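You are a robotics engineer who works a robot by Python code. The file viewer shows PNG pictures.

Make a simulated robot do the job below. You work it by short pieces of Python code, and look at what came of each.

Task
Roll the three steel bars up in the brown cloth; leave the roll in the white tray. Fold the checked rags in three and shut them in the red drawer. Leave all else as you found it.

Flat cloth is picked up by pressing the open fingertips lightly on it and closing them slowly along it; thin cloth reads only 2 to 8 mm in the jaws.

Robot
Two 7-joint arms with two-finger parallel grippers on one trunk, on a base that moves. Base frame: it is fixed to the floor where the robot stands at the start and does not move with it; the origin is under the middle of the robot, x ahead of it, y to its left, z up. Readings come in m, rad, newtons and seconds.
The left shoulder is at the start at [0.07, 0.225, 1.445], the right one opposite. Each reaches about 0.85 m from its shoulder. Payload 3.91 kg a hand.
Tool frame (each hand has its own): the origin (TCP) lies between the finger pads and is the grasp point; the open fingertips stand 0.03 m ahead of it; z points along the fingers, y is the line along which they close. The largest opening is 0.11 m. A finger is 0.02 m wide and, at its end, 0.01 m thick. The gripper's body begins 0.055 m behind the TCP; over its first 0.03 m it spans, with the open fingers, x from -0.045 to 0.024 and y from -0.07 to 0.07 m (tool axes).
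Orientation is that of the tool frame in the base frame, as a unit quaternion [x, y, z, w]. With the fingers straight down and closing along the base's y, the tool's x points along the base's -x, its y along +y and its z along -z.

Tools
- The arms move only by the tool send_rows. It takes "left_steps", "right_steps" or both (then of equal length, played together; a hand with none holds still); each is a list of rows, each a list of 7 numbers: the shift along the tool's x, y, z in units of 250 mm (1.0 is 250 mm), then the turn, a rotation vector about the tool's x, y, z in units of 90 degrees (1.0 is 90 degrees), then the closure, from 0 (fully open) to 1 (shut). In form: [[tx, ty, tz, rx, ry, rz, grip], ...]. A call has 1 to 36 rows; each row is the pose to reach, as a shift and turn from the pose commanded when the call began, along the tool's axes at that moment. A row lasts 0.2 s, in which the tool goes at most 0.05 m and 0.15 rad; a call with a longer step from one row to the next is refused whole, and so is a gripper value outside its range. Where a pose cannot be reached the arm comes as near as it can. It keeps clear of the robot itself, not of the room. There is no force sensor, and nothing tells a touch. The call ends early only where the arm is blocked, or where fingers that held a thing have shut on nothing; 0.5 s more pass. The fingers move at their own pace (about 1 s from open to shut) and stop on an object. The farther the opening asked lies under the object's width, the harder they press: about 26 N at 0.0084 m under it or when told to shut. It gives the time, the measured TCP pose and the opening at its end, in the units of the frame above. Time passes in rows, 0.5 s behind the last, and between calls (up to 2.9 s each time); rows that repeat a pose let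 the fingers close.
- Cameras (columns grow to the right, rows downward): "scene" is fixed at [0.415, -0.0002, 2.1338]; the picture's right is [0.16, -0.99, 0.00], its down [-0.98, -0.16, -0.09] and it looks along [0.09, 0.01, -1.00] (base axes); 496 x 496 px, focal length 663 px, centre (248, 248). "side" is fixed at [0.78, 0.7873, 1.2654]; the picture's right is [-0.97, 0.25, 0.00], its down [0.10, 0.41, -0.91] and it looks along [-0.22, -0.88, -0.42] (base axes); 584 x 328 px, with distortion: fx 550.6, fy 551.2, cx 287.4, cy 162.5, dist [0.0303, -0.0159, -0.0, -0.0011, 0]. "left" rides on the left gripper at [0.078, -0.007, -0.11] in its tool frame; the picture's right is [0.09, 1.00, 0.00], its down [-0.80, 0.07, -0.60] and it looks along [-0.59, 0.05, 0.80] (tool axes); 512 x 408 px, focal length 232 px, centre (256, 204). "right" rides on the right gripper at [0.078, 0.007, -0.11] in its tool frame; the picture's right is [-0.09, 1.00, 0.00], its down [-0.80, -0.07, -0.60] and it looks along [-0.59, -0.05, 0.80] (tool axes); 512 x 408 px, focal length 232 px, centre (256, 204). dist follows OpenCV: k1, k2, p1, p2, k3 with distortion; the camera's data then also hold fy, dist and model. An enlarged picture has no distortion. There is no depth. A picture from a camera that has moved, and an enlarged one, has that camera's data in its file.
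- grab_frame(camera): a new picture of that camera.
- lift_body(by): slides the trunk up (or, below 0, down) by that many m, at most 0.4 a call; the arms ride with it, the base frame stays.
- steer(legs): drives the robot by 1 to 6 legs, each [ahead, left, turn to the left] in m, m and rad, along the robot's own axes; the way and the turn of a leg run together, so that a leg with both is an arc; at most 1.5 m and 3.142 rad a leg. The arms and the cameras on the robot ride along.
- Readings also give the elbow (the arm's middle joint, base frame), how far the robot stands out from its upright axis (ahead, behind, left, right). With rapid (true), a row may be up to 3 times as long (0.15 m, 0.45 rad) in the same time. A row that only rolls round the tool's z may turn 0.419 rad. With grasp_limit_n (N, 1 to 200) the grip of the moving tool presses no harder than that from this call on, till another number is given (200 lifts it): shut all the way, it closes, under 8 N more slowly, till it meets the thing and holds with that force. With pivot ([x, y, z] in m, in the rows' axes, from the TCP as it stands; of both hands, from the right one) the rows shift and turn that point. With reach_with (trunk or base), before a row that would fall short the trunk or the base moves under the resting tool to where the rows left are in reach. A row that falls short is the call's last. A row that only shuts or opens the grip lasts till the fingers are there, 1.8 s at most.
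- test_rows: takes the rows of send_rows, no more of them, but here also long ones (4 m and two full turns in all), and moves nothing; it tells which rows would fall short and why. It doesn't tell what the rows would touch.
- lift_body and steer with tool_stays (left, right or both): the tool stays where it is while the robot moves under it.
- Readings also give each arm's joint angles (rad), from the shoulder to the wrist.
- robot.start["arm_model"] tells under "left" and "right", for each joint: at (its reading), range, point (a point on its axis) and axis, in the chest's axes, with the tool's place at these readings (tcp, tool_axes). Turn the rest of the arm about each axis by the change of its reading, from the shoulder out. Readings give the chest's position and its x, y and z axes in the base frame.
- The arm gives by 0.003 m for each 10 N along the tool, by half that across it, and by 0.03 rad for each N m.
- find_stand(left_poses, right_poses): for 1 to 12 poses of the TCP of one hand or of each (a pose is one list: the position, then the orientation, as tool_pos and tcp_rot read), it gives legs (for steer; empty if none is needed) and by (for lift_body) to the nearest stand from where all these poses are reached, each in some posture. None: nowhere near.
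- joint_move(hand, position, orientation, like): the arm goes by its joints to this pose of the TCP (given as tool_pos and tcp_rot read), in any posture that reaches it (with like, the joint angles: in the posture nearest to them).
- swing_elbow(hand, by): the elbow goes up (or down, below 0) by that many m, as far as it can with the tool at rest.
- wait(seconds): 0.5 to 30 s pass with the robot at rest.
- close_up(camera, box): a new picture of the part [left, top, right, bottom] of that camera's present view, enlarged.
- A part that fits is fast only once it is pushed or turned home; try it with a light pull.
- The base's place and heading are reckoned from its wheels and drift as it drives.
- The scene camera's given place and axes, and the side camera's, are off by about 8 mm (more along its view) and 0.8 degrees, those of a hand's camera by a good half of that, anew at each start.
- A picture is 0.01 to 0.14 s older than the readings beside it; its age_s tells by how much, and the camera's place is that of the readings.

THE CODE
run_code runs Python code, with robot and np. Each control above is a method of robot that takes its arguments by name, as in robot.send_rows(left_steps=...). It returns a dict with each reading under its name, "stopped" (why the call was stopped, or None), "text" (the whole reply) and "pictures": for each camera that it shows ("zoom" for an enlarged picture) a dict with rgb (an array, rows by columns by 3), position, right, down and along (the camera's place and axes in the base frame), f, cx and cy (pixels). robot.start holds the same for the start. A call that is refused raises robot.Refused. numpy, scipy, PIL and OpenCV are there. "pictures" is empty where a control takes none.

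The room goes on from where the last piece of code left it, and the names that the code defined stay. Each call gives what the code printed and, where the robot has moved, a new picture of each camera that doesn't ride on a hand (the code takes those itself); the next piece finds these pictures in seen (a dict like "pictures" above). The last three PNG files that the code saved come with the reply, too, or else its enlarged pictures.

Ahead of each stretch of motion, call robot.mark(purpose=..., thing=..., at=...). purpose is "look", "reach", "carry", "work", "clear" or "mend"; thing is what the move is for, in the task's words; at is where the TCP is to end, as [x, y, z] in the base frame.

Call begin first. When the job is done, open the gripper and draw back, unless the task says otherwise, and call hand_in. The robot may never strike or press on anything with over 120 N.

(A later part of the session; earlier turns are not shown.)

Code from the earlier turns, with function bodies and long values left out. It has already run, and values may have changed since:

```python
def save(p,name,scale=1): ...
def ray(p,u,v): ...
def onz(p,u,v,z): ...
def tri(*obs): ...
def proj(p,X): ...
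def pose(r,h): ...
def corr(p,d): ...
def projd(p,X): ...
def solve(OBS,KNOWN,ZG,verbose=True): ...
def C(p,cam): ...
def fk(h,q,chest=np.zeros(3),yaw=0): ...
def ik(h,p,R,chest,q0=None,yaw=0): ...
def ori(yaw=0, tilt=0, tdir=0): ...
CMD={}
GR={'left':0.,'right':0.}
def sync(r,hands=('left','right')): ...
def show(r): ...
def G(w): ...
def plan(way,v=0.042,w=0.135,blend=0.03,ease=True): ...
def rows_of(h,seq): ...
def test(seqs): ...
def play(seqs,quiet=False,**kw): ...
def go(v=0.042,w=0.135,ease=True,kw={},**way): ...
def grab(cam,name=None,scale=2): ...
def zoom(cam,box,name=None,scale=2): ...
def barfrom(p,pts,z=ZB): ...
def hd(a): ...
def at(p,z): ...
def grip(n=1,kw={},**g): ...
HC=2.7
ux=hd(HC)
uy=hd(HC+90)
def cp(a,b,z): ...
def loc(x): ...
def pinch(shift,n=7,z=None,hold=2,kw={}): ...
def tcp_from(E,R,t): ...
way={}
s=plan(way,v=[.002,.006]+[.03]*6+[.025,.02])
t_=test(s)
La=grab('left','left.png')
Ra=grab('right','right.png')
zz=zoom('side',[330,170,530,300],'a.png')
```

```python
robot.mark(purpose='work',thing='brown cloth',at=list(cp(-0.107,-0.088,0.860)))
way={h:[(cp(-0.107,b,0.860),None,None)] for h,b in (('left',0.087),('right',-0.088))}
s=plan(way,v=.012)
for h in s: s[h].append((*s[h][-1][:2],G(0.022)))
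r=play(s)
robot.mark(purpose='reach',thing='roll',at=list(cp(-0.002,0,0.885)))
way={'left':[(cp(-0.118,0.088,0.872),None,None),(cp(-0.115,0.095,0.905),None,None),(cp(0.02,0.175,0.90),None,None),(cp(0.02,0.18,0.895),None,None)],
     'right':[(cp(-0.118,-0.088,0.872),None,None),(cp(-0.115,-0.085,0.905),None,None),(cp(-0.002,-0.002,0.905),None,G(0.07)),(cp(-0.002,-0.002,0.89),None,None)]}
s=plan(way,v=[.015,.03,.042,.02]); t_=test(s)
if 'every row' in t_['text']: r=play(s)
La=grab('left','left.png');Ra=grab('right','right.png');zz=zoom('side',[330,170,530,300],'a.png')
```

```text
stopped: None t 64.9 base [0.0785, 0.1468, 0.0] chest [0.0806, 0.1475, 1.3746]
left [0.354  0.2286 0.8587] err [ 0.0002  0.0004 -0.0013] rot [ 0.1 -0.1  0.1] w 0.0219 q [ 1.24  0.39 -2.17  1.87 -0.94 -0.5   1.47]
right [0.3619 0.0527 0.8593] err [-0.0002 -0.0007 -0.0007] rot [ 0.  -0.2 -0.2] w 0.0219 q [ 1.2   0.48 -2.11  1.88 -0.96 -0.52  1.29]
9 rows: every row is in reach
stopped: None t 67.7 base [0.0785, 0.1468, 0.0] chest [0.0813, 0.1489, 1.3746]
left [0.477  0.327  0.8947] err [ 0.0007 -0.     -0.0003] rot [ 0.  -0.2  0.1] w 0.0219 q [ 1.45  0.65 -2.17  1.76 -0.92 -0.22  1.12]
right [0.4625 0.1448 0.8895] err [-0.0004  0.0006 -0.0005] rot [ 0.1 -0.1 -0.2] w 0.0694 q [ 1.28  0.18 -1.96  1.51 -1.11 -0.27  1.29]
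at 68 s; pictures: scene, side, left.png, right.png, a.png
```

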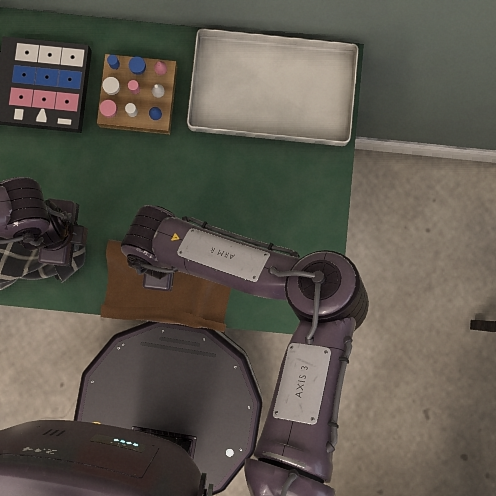

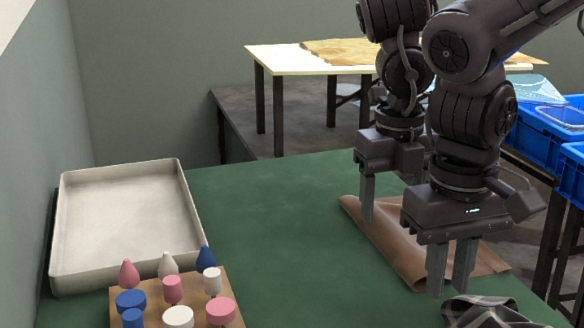

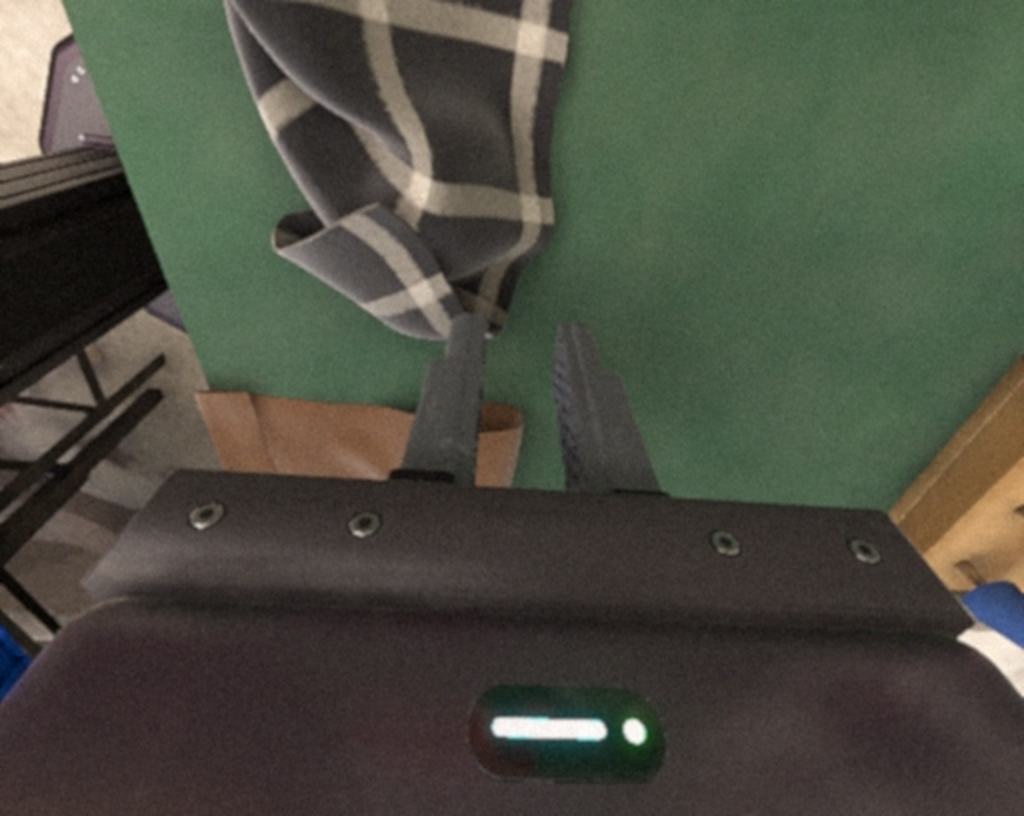

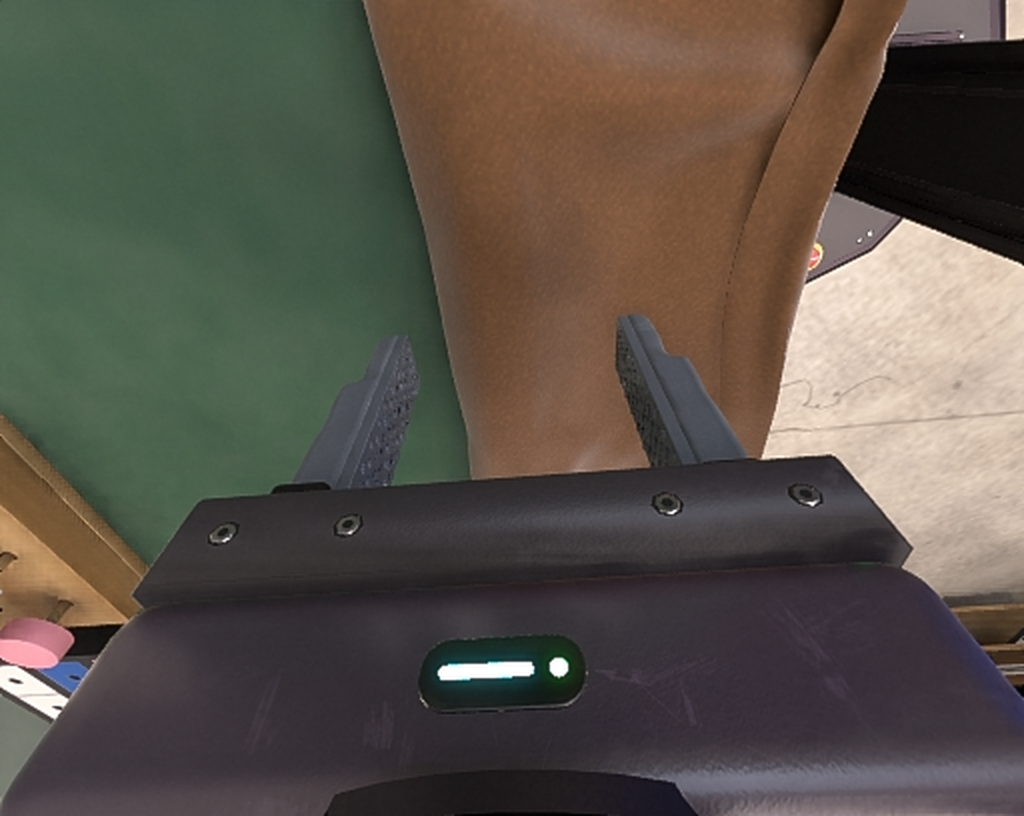

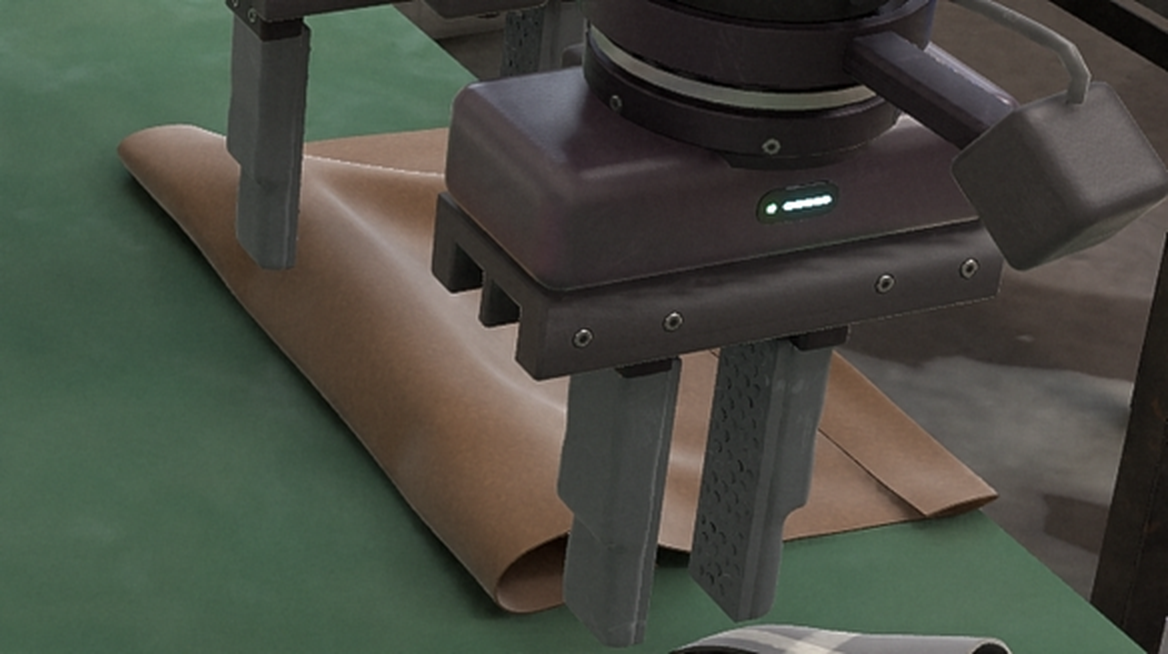

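```python
print(loc(onz(Ra,430/2,250/2,0.831)),loc(onz(Ra,400/2,130/2,0.831)))
robot.mark(purpose='reach',thing='roll',at=list(cp(0.007,-0.002,0.852)))
s=plan({'right':[(cp(-0.001,-0.002,0.862),None,None),(cp(-0.001,-0.002,0.853),None,None)]},v=[.02,.008])
n=6
for i in range(1,n+1):
    s['right'].append((cp(-0.001+0.008*min(i/4,1),-0.002,0.853-0.0008*min(i/4,1)),CMD['right'][1],G(0.07-0.008*i)))
s['right'].append((*s['right'][-1][:2],1.0))
r=play(s)
Ra=grab('right','right.png');zz=zoom('side',[330,170,530,300],'a.png')
```

```text
[ 0.025  -0.0296  0.831 ] [ 0.0268 -0.0673  0.831 ]
stopped: None t 71.0 base [0.0785, 0.1468, 0.0] chest [0.0809, 0.1491, 1.3746]
left [0.4768 0.3272 0.8946] err [ 0.0005  0.0002 -0.0004] rot [ 0.  -0.2  0.1] w 0.0219 q [ 1.45  0.65 -2.17  1.76 -0.92 -0.22  1.12]
right [0.4709 0.1459 0.852 ] err [-0.001   0.0013 -0.0002] rot [-0.1 -0.1 -0.2] w 0.034 q [ 1.21  0.13 -2.    1.37 -1.04 -0.27  1.2 ]
at 71 s; pictures: scene, side, right.png, a.png
```

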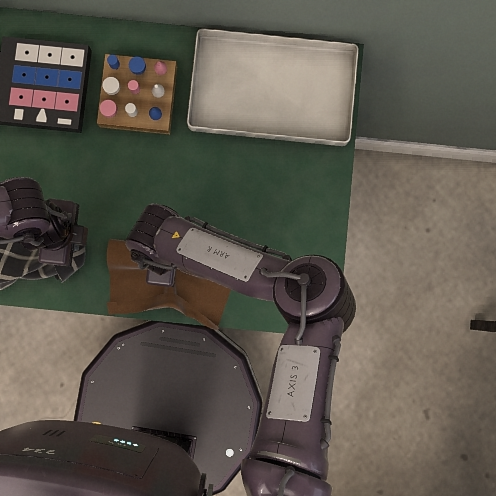

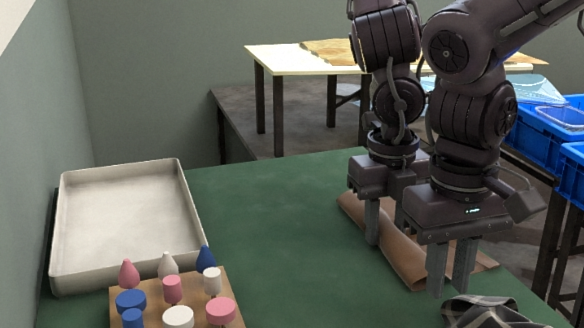

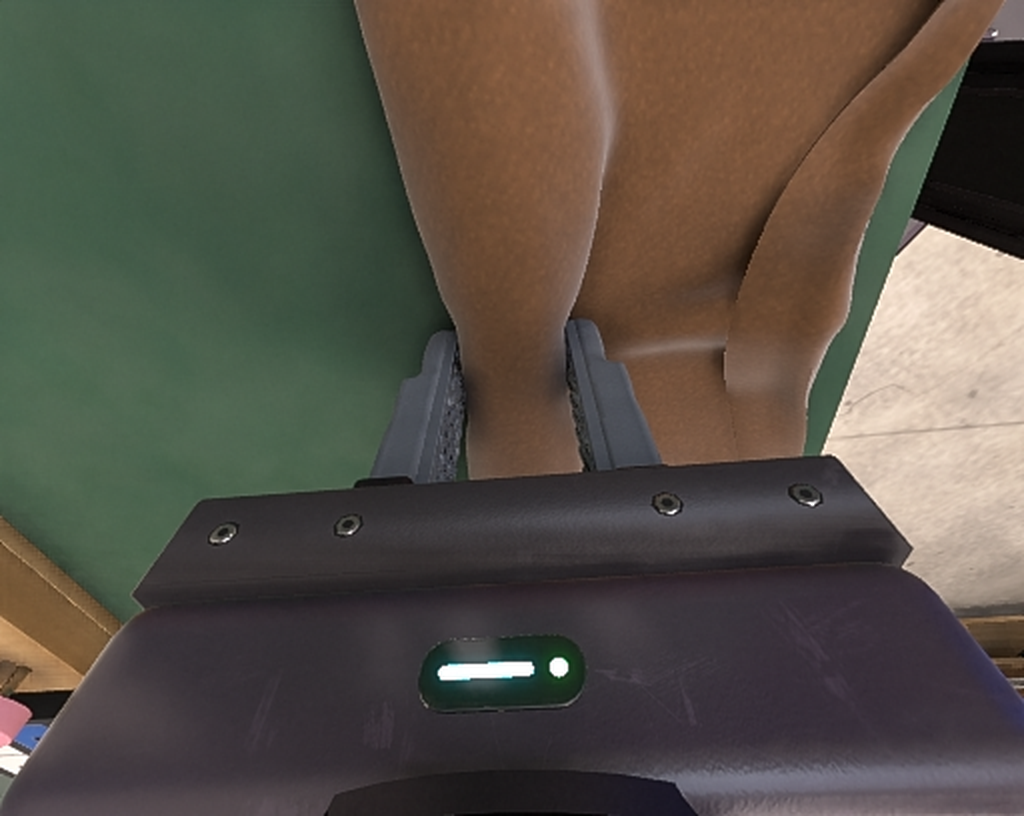

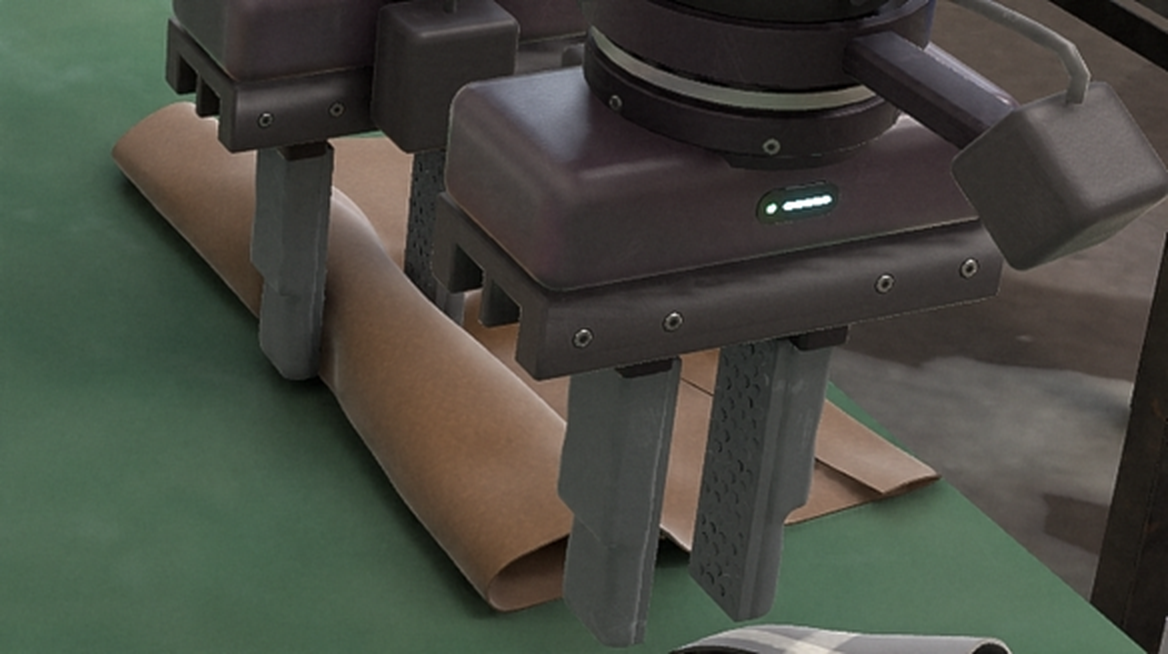

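```python
robot.mark(purpose='work',thing='roll',at=list(cp(0.125,-0.002,0.985)))
s=plan({'right':[(cp(0.009,-0.002,0.868),None,None),(cp(0.05,-0.002,0.935),None,None),(cp(0.125,-0.002,0.985),None,None)]},v=[.01,.025,.03]); t_=test(s)
if 'every row' in t_['text']: r=play(s)
Ra=grab('right','right.png');zz=zoom('side',[200,60,500,260],'a.png');La=grab('left','left.png')
```

```text
10 rows: every row is in reach
clock: 72.4
left_tool_pos: [0.4773, 0.3272, 0.8944]
left_tcp_rot: [0.69, 0.724, 0.001, 0.0]
left_gripper_width: 0.0219
left_joint angles: [1.45, 0.646, -2.173, 1.758, -0.916, -0.218, 1.119]
left_elbow: [0.392, 0.54, 1.333]
right_tool_pos: [0.5001, 0.1461, 0.9108]
right_tcp_rot: [0.722, -0.691, 0.002, -0.001]
right_gripper_width: 0.0134
right_joint angles: [1.332, 0.164, -1.934, 1.438, -1.14, -0.192, 1.236]
right_elbow: [0.434, -0.108, 1.297]
right joints allow a turn about the tool's z of: [1.92, -4.538]
trunk travel left (down, up): [-0.87, 0.07]
robot x, y, heading: [0.0785, 0.1468, 0.0]
stands out: [0.49, 0.26, 0.47, 0.33]
chest position: [0.0818, 0.149, 1.3744]
chest axes: [[1.0, 0.0003, -0.0046], [-0.0003, 1.0, -0.001], [0.0046, 0.001, 1.0]]
stopped in row 5 (right hand): the held thing left the tool; the commanded pose is now the measured one
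stopped: stopped in row 5 (right hand): the held thing left the tool; the commanded pose is now the measured one t 72.4 base [0.0785, 0.1468, 0.0] chest [0.0818, 0.149, 1.3744]
left [0.4773 0.3272 0.8944] err [ 0.001   0.0002 -0.0006] rot [ 0.1 -0.1  0.1] w 0.0219 q [ 1.45  0.65 -2.17  1.76 -0.92 -0.22  1.12]
right [0.5001 0.1461 0.9108] err [-0.0897 -0.0041 -0.0742] rot [-0.1 -0.2 -0.2] w 0.0134 q [ 1.33  0.16 -1.93  1.44 -1.14 -0.19  1.24]
at 73 s; pictures: scene, side, right.png, a.png, left.png
```

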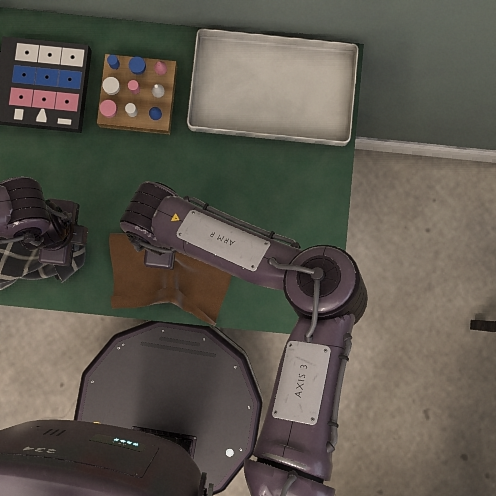

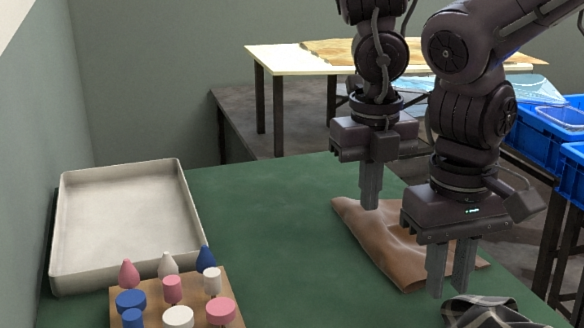

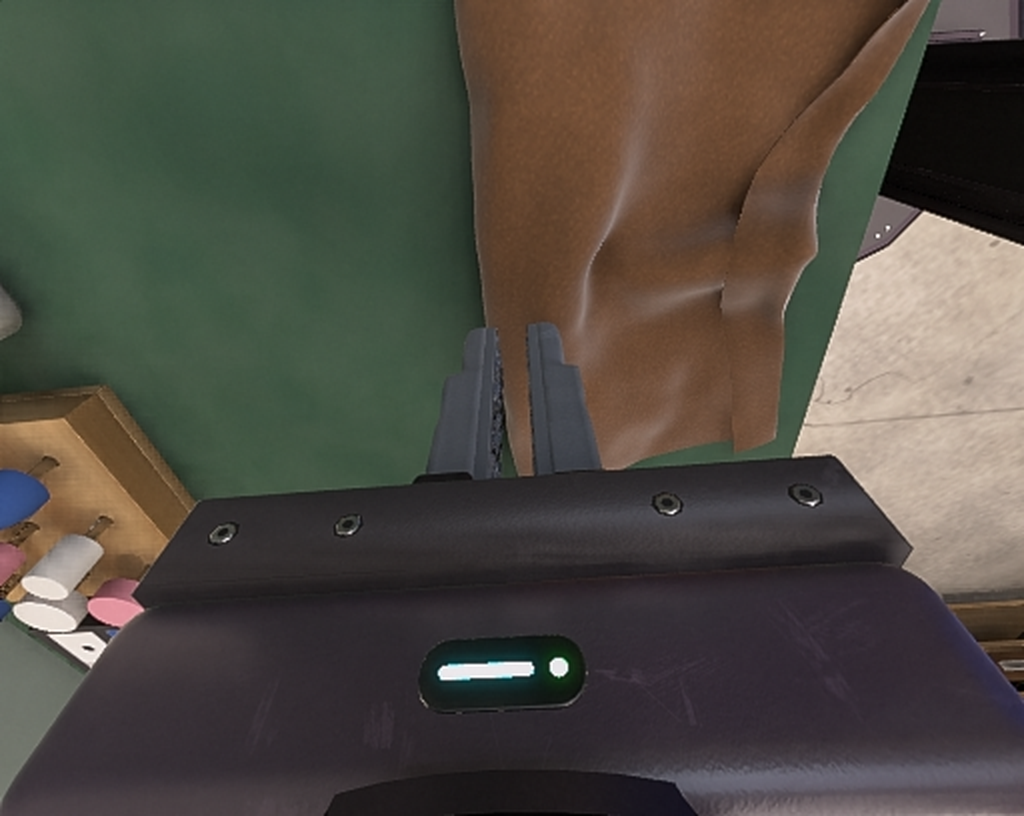

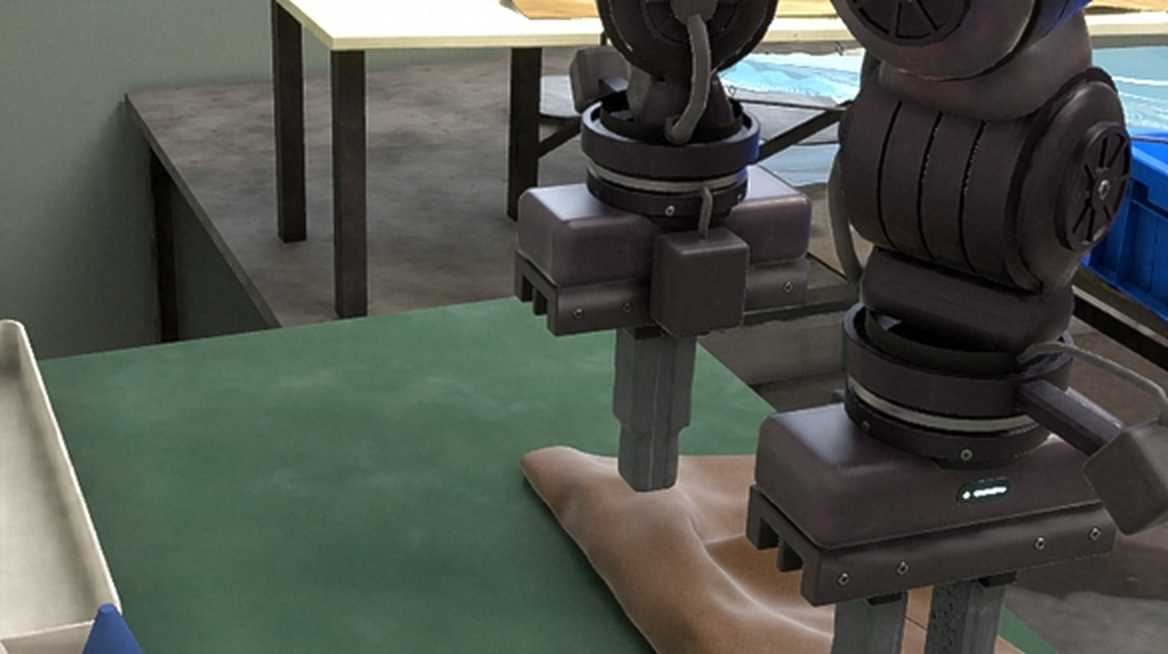

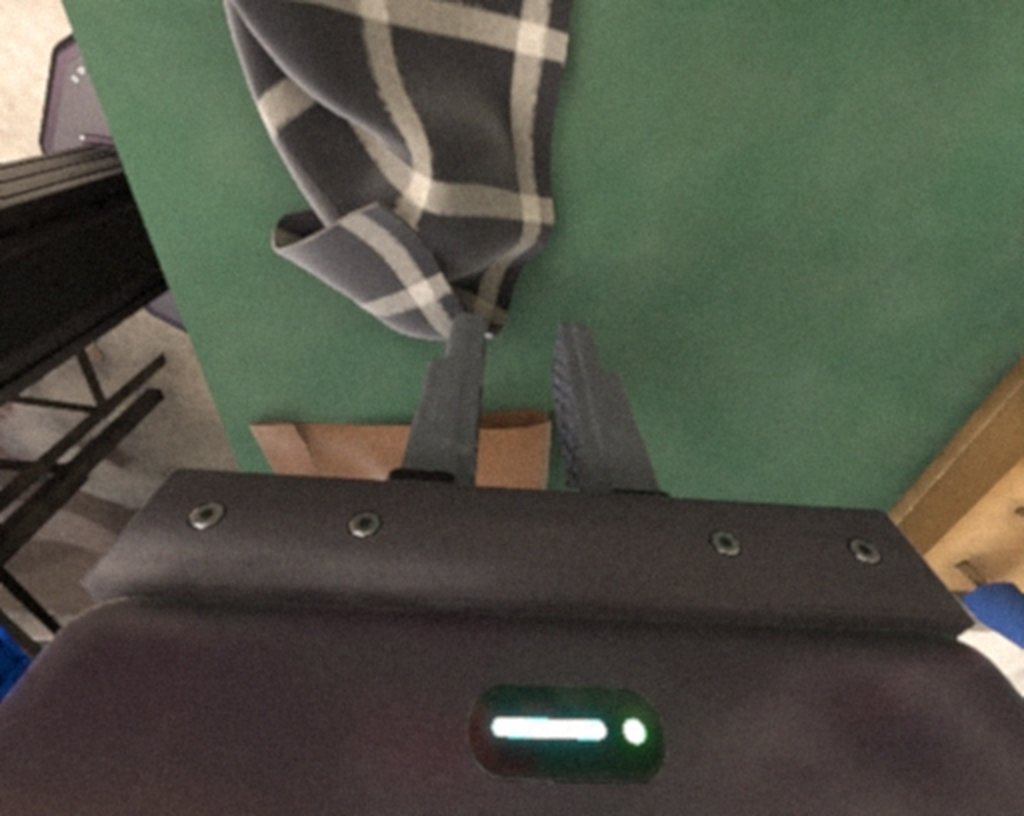

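```python
zb=zoom('right',[190,0,470,240],'right.png');z5=zoom('side',[320,185,450,305],'b.png');za=zoom('left',[110,180,300,260],'left.png')
for u,v in [(457,20),(470,120),(480,280),(503,400),(520,470),(645,60),(620,190),(592,262),(580,335),(722,290),(820,250),(775,440)]: print((u,v),loc(onz(Ra,u/2,v/2,0.828)))
```

```text
(457, 20) [ 0.0442 -0.0943  0.828 ]
(470, 120) [ 0.0442 -0.0669  0.828 ]
(480, 280) [ 0.0487 -0.0084  0.828 ]
(503, 400) [0.0458 0.0554 0.828 ]
(520, 470) [0.0415 0.1053 0.828 ]
(645, 60) [-0.0164 -0.0781  0.828 ]
(620, 190) [-0.0097 -0.0386  0.828 ]
(592, 262) [ 0.0009 -0.0116  0.828 ]
(580, 335) [0.0063 0.0221 0.828 ]
(722, 290) [-0.0554  0.0062  0.828 ]
(820, 250) [-0.0927 -0.0075  0.828 ]
(775, 440) [-0.0985  0.0961  0.828 ]
at 73 s; pictures: right.png, b.png, left.png
```

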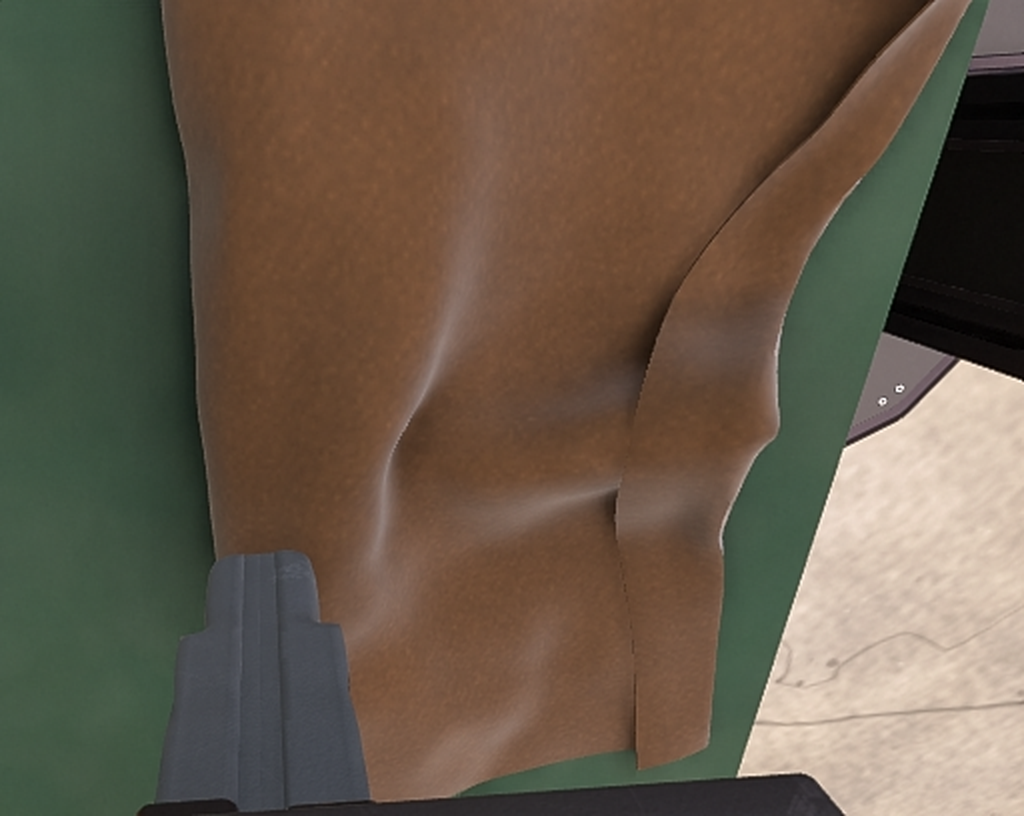

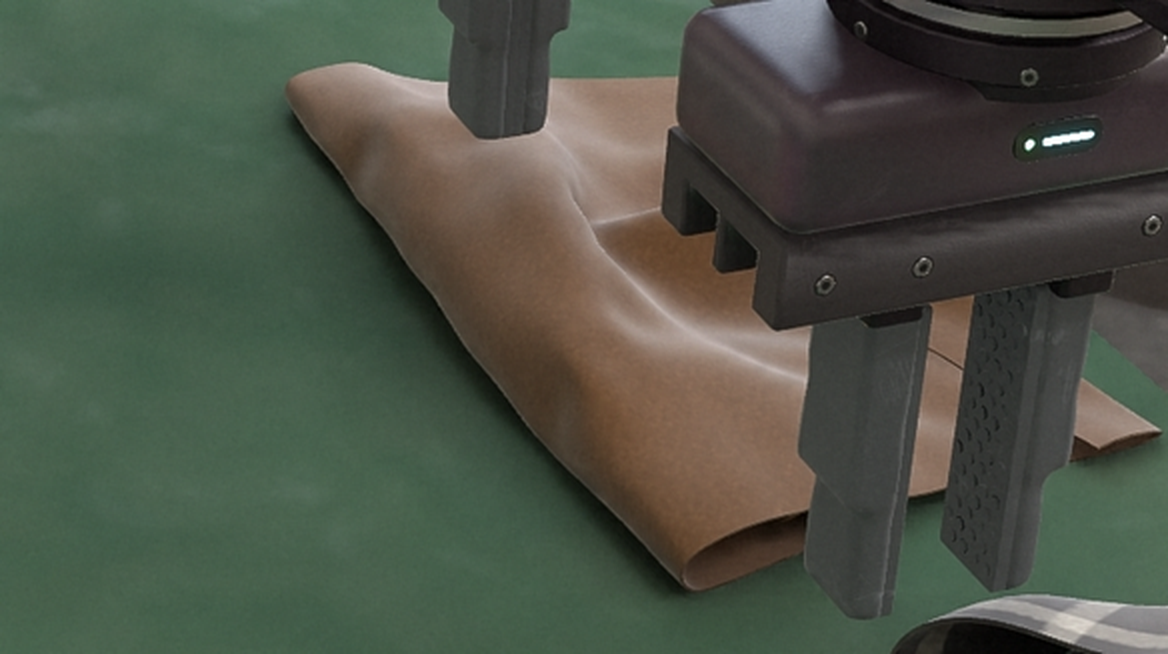

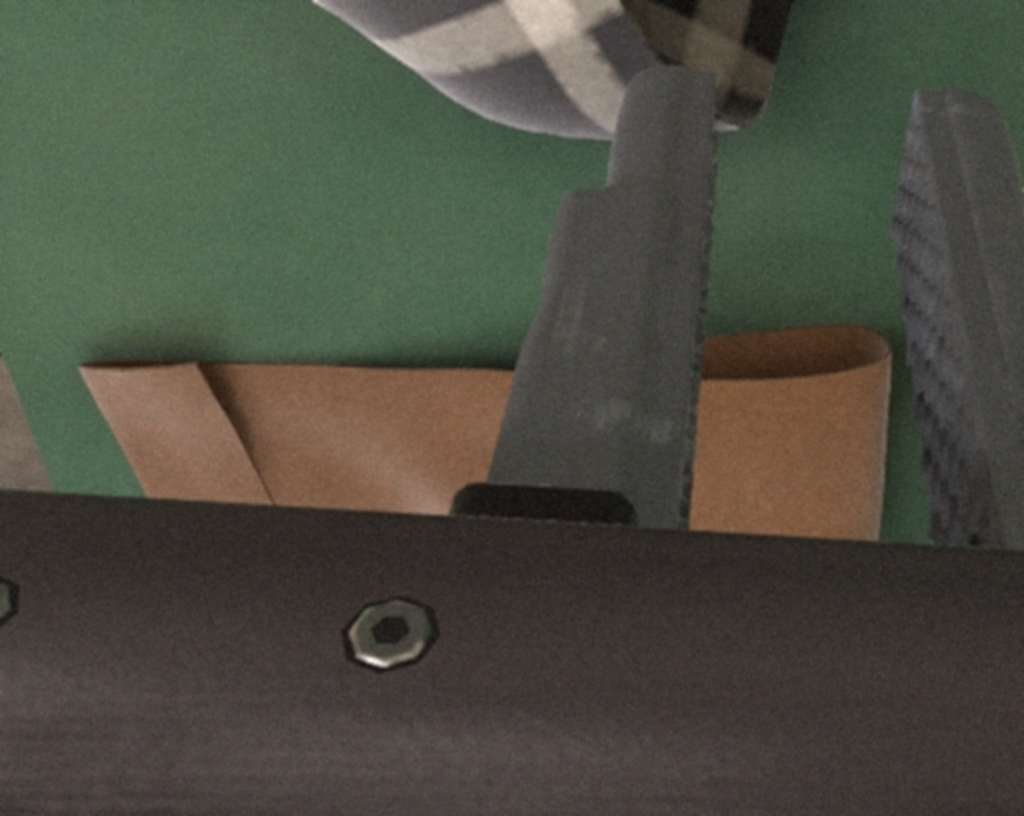

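```python
GR['right']=1.0
CMD['right']=(CMD['right'][0],CMD['right'][1])
robot.mark(purpose='mend',thing='roll',at=list(cp(0.01,-0.098,0.885)))
way={'left':[(cp(0.011,0.096,0.888),ori(-90+HC),G(0.088))],'right':[(cp(0.009,-0.098,0.888),ori(90+HC),G(0.088))]}
s=plan(way,v=.03); t_=test(s)
if 'every row' in t_['text']: r=play(s)
La=grab('left','left.png');Ra=grab('right','right.png');zz=zoom('scene',[95,215,245,335],'a.png')
```

```text
6 rows: every row is in reach
stopped: None t 74.5 base [0.0785, 0.1468, 0.0] chest [0.0814, 0.1479, 1.3751]
left [0.472  0.2426 0.8878] err [ 0.0007 -0.0001 -0.0002] rot [ 0.  -0.2  0.1] w 0.0886 q [ 1.38  0.41 -2.1   1.67 -0.98 -0.23  1.28]
right [0.4779 0.0481 0.8877] err [-0.0005 -0.0007 -0.0003] rot [ 0.2  0.  -0.3] w 0.0884 q [ 1.32  0.45 -2.02  1.65 -1.02 -0.26  1.13]
at 74 s; pictures: scene, side, left.png, right.png, a.png
```

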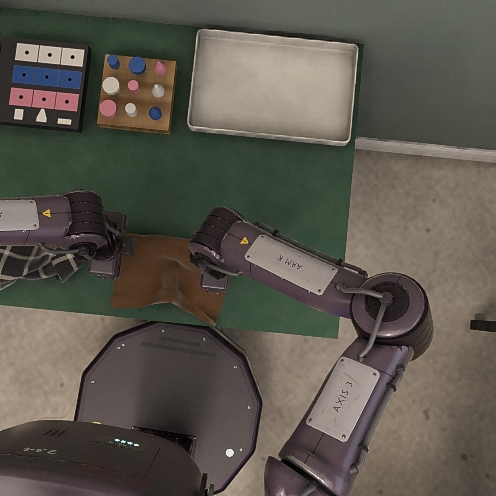

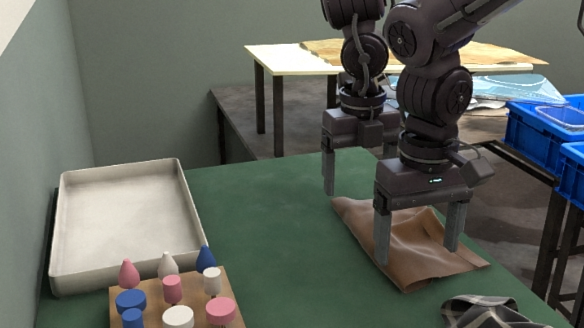

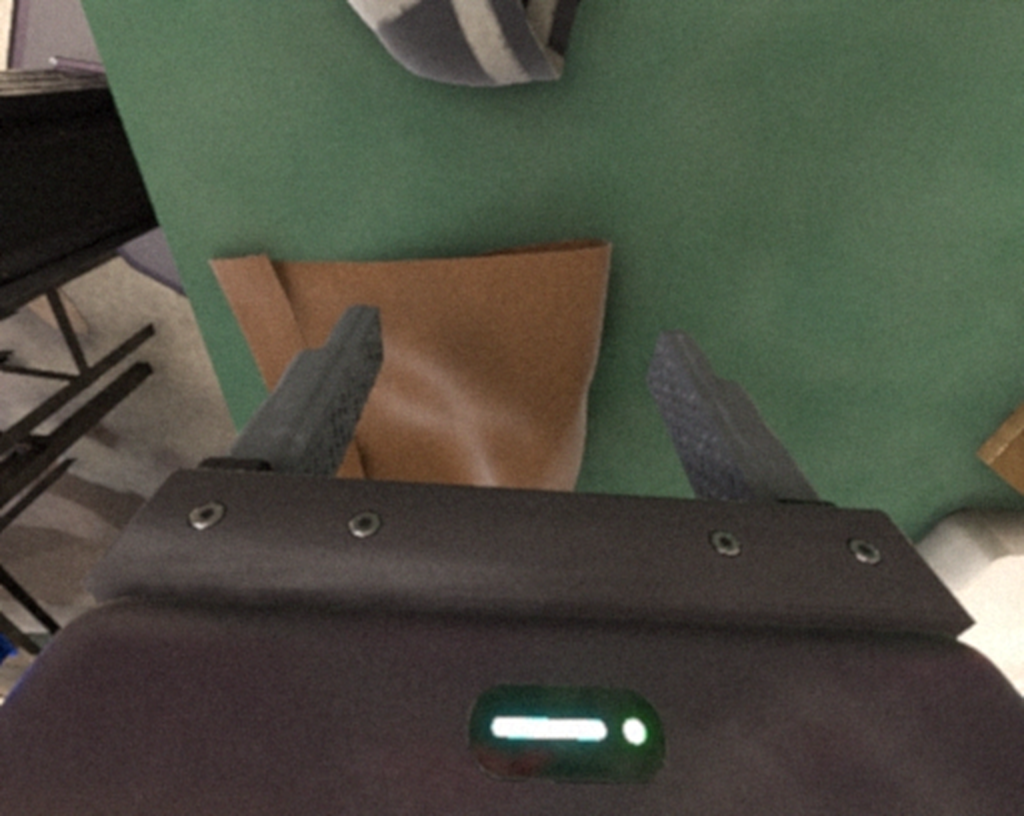

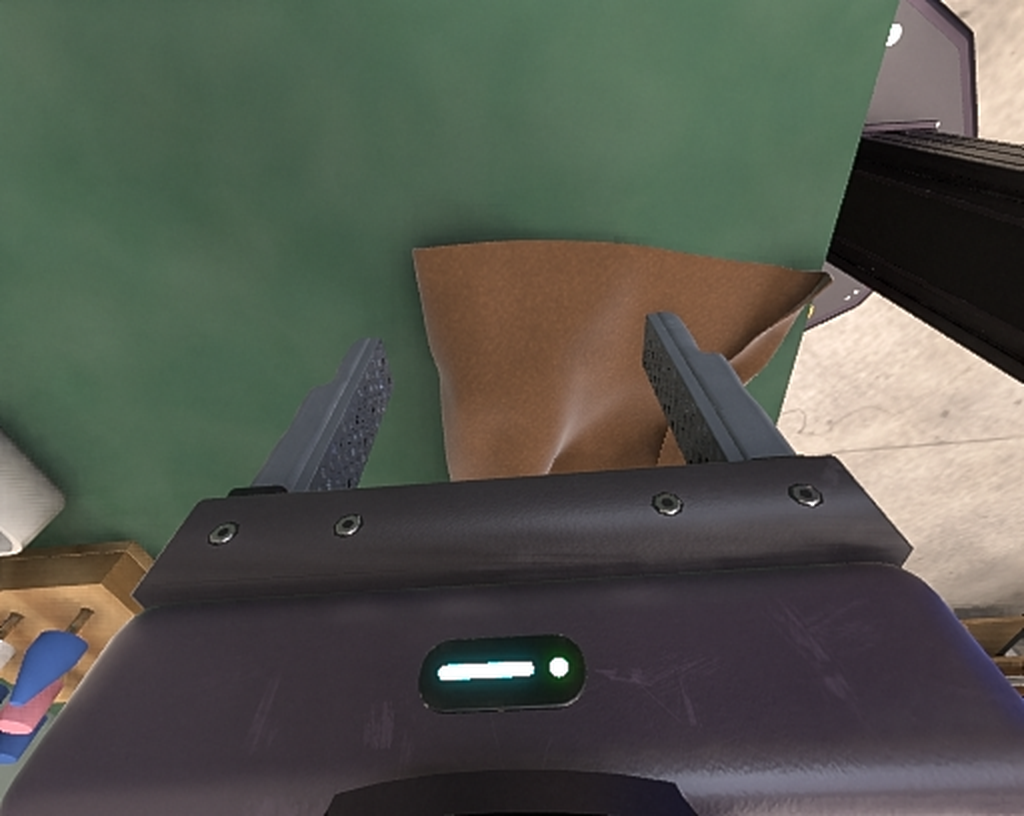

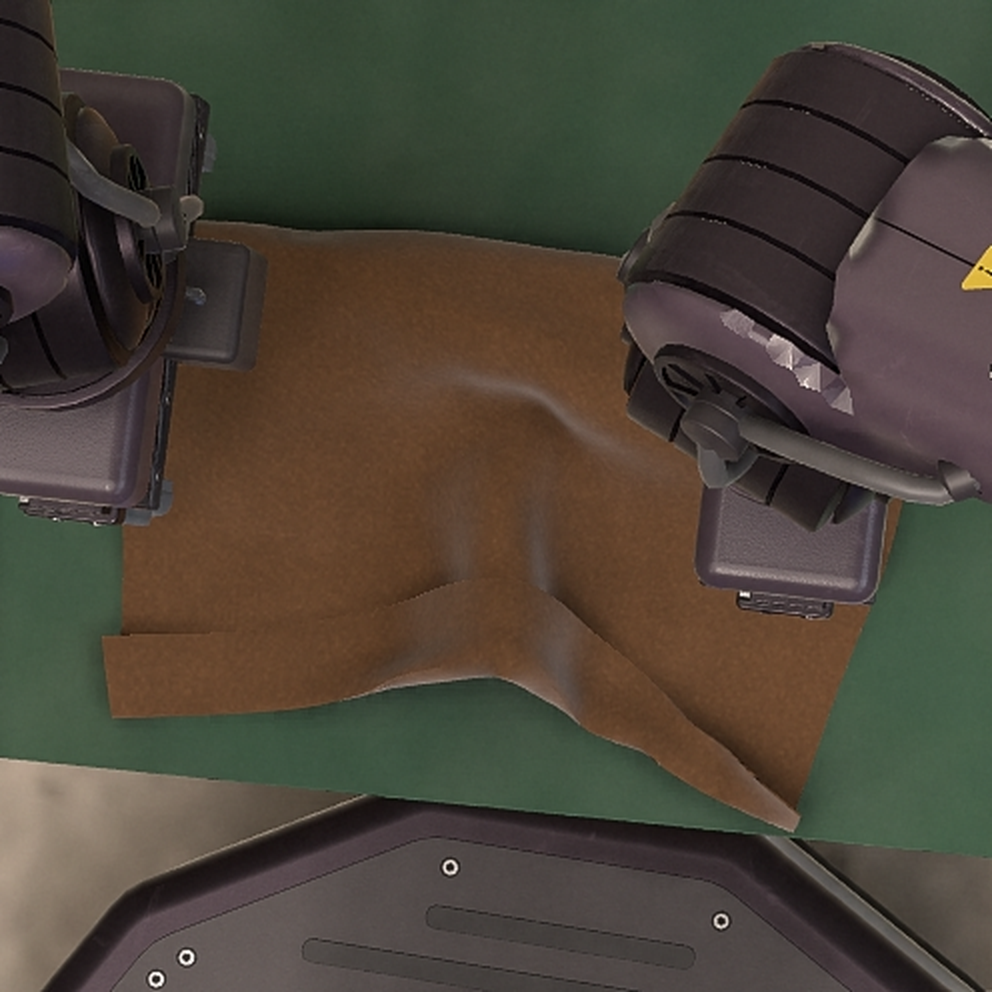

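```python
for nm,p,pts in [('L',La,[(611,243),(600,340),(588,385),(578,480),(490,256),(400,260),(212,260),(380,345),(460,410),(490,470)]),('R',Ra,[(414,249),(430,340),(440,375),(450,470),(530,240),(620,243),(830,275),(600,330),(570,430)])]:
    for u,v in pts: print(nm,(u,v),loc(onz(p,u/2,v/2,0.828)))
za=zoom('left',[170,100,330,250],'left.png');zb=zoom('right',[190,100,350,245],'right.png');z5=zoom('side',[320,185,500,305],'b.png')
```

```text
L (611, 243) [0.041  0.1217 0.828 ]
L (600, 340) [0.0449 0.0841 0.828 ]
L (588, 385) [0.0442 0.0626 0.828 ]
L (578, 480) [0.0498 0.0063 0.828 ]
L (490, 256) [-0.0005  0.1135  0.828 ]
L (400, 260) [-0.0321  0.1092  0.828 ]
L (212, 260) [-0.0984  0.1033  0.828 ]
L (380, 345) [-0.0419  0.0741  0.828 ]
L (460, 410) [-0.0094  0.0445  0.828 ]
L (490, 470) [0.006  0.0092 0.828 ]
R (414, 249) [ 0.0415 -0.1274  0.828 ]
R (430, 340) [ 0.0433 -0.0902  0.828 ]
R (440, 375) [ 0.0424 -0.073   0.828 ]
R (450, 470) [ 0.0481 -0.0164  0.828 ]
R (530, 240) [-0.0007 -0.1265  0.828 ]
R (620, 243) [-0.0329 -0.1222  0.828 ]
R (830, 275) [-0.1122 -0.1025  0.828 ]
R (600, 330) [-0.0263 -0.0879  0.828 ]
R (570, 430) [-0.0129 -0.0366  0.828 ]
at 74 s; pictures: left.png, right.png, b.png
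```

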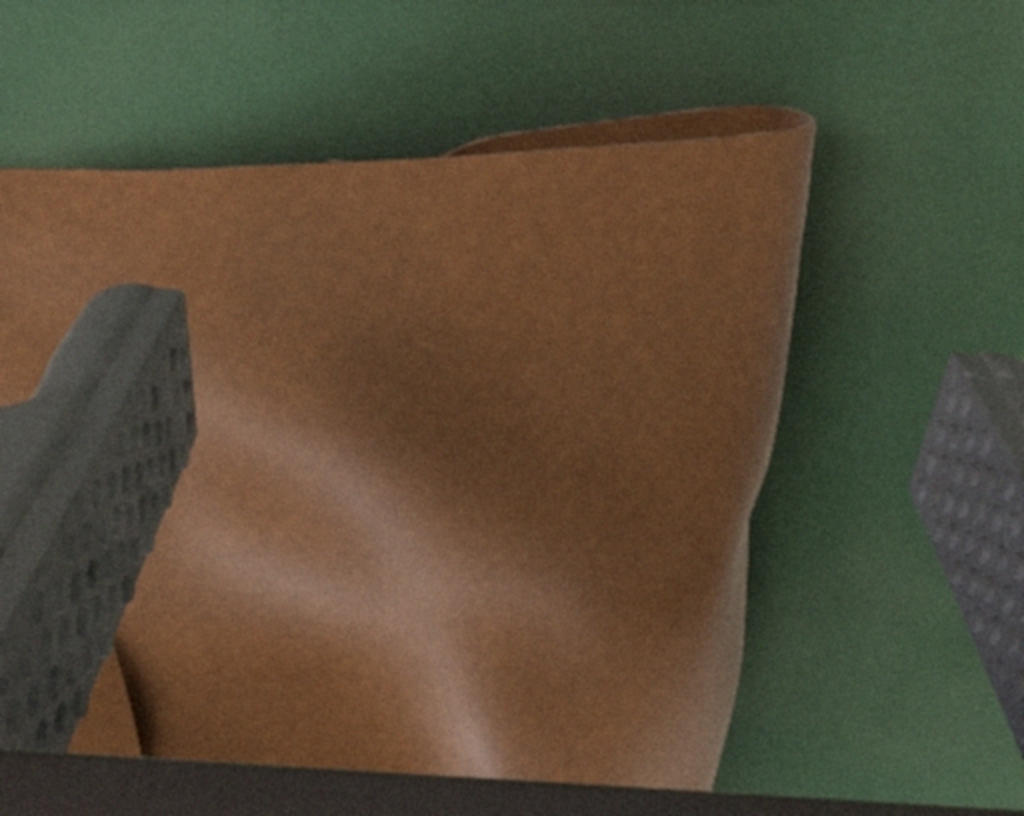

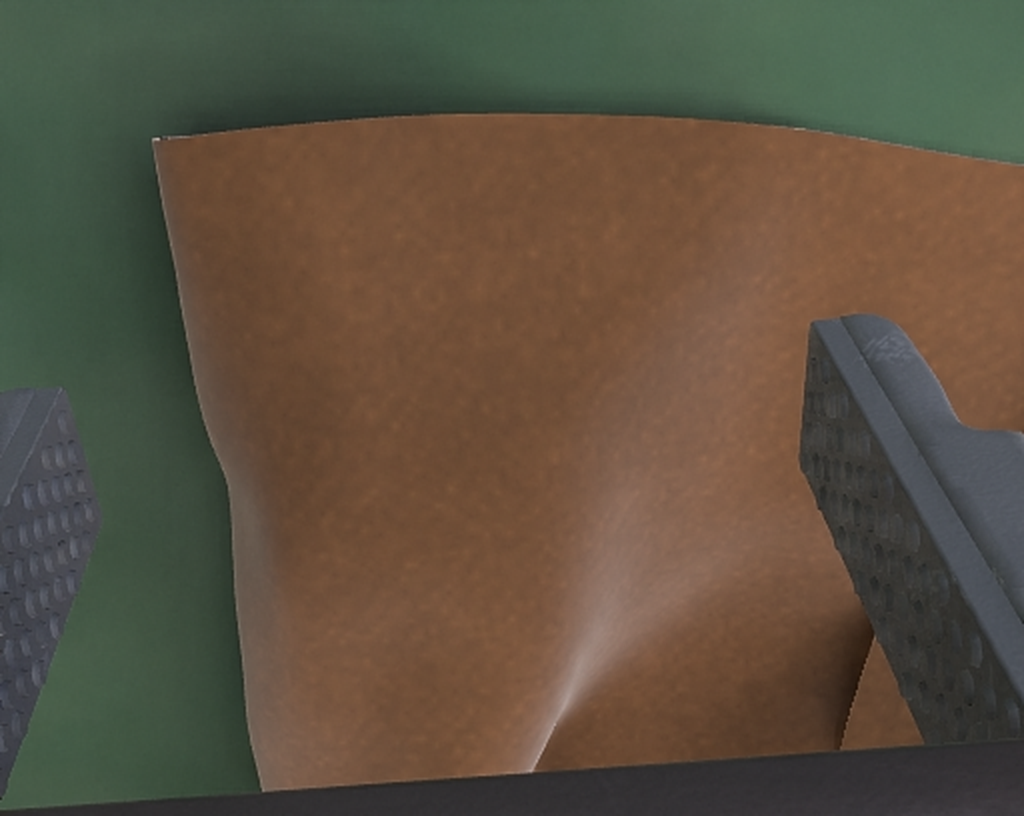

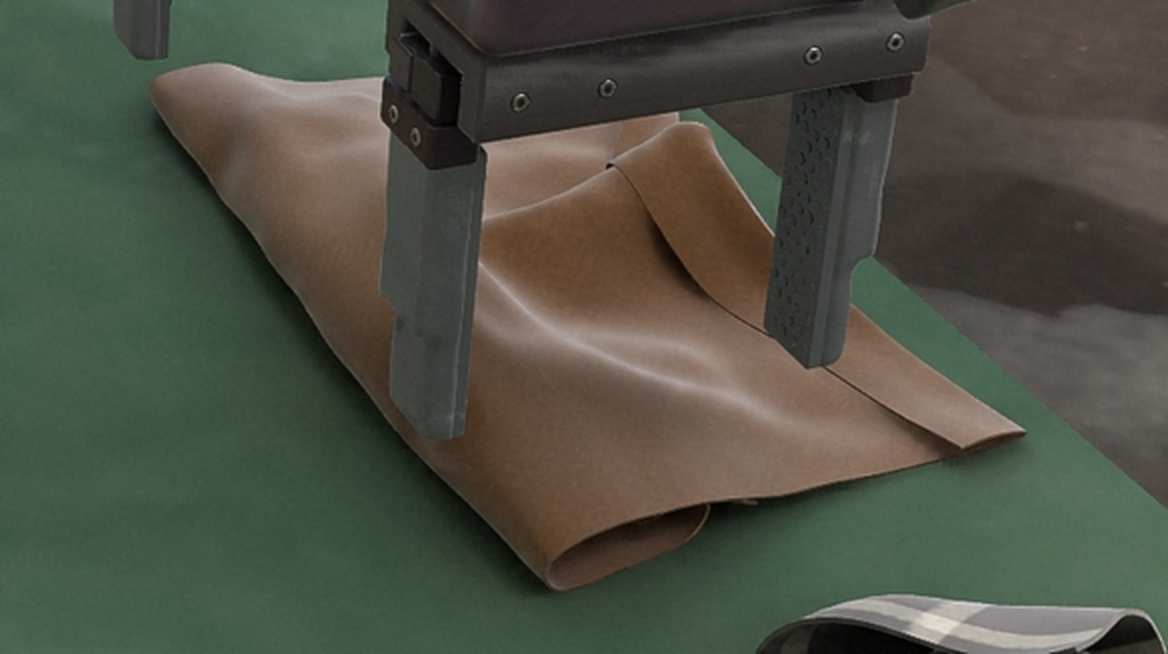

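```python
robot.mark(purpose='mend',thing='roll',at=list(cp(0.024,-0.095,0.8505)))
way={'left':[(cp(0.013,0.094,0.862),None,G(0.076)),(cp(0.013,0.094,0.8505),None,None)],'right':[(cp(0.013,-0.102,0.862),None,G(0.076)),(cp(0.013,-0.102,0.8505),None,None)]}
r=go(v=[.018,.007],**way)
r=pinch({'right':ux*0.011+uy*0.006,'left':ux*0.011-uy*0.006},n=10,z=0.8505)
La=grab('left','left.png');Ra=grab('right','right.png');z5=zoom('side',[320,175,500,305],'b.png')
```

```text
stopped: None t 75.8 base [0.0785, 0.1468, 0.0] chest [0.081, 0.1477, 1.3753]
left [0.4746 0.2402 0.8512] err [ 0.0012 -0.0006  0.0007] rot [0.2 0.  0.1] w 0.0765 q [ 1.3   0.36 -2.12  1.55 -0.92 -0.24  1.22]
right [0.4825 0.0441 0.8508] err [-0.0001 -0.0009  0.0003] rot [ 0.1  0.2 -0.2] w 0.0763 q [ 1.25  0.42 -2.04  1.52 -0.96 -0.26  1.05]
stopped: None t 79.6 base [0.0785, 0.1467, 0.0] chest [0.0803, 0.1472, 1.3751]
left [0.4851 0.2346 0.8512] err [ 0.0005 -0.0007  0.0007] rot [0.3 0.  0.2] w 0.0041 q [ 1.3   0.34 -2.11  1.5  -0.93 -0.22  1.22]
right [0.4922 0.0503 0.8509] err [-0.0011 -0.0012  0.0004] rot [-0.2 -0.  -0.1] w 0.0031 q [ 1.25  0.39 -2.03  1.48 -0.96 -0.25  1.04]
at 80 s; pictures: scene, side, left.png, right.png, b.png
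```

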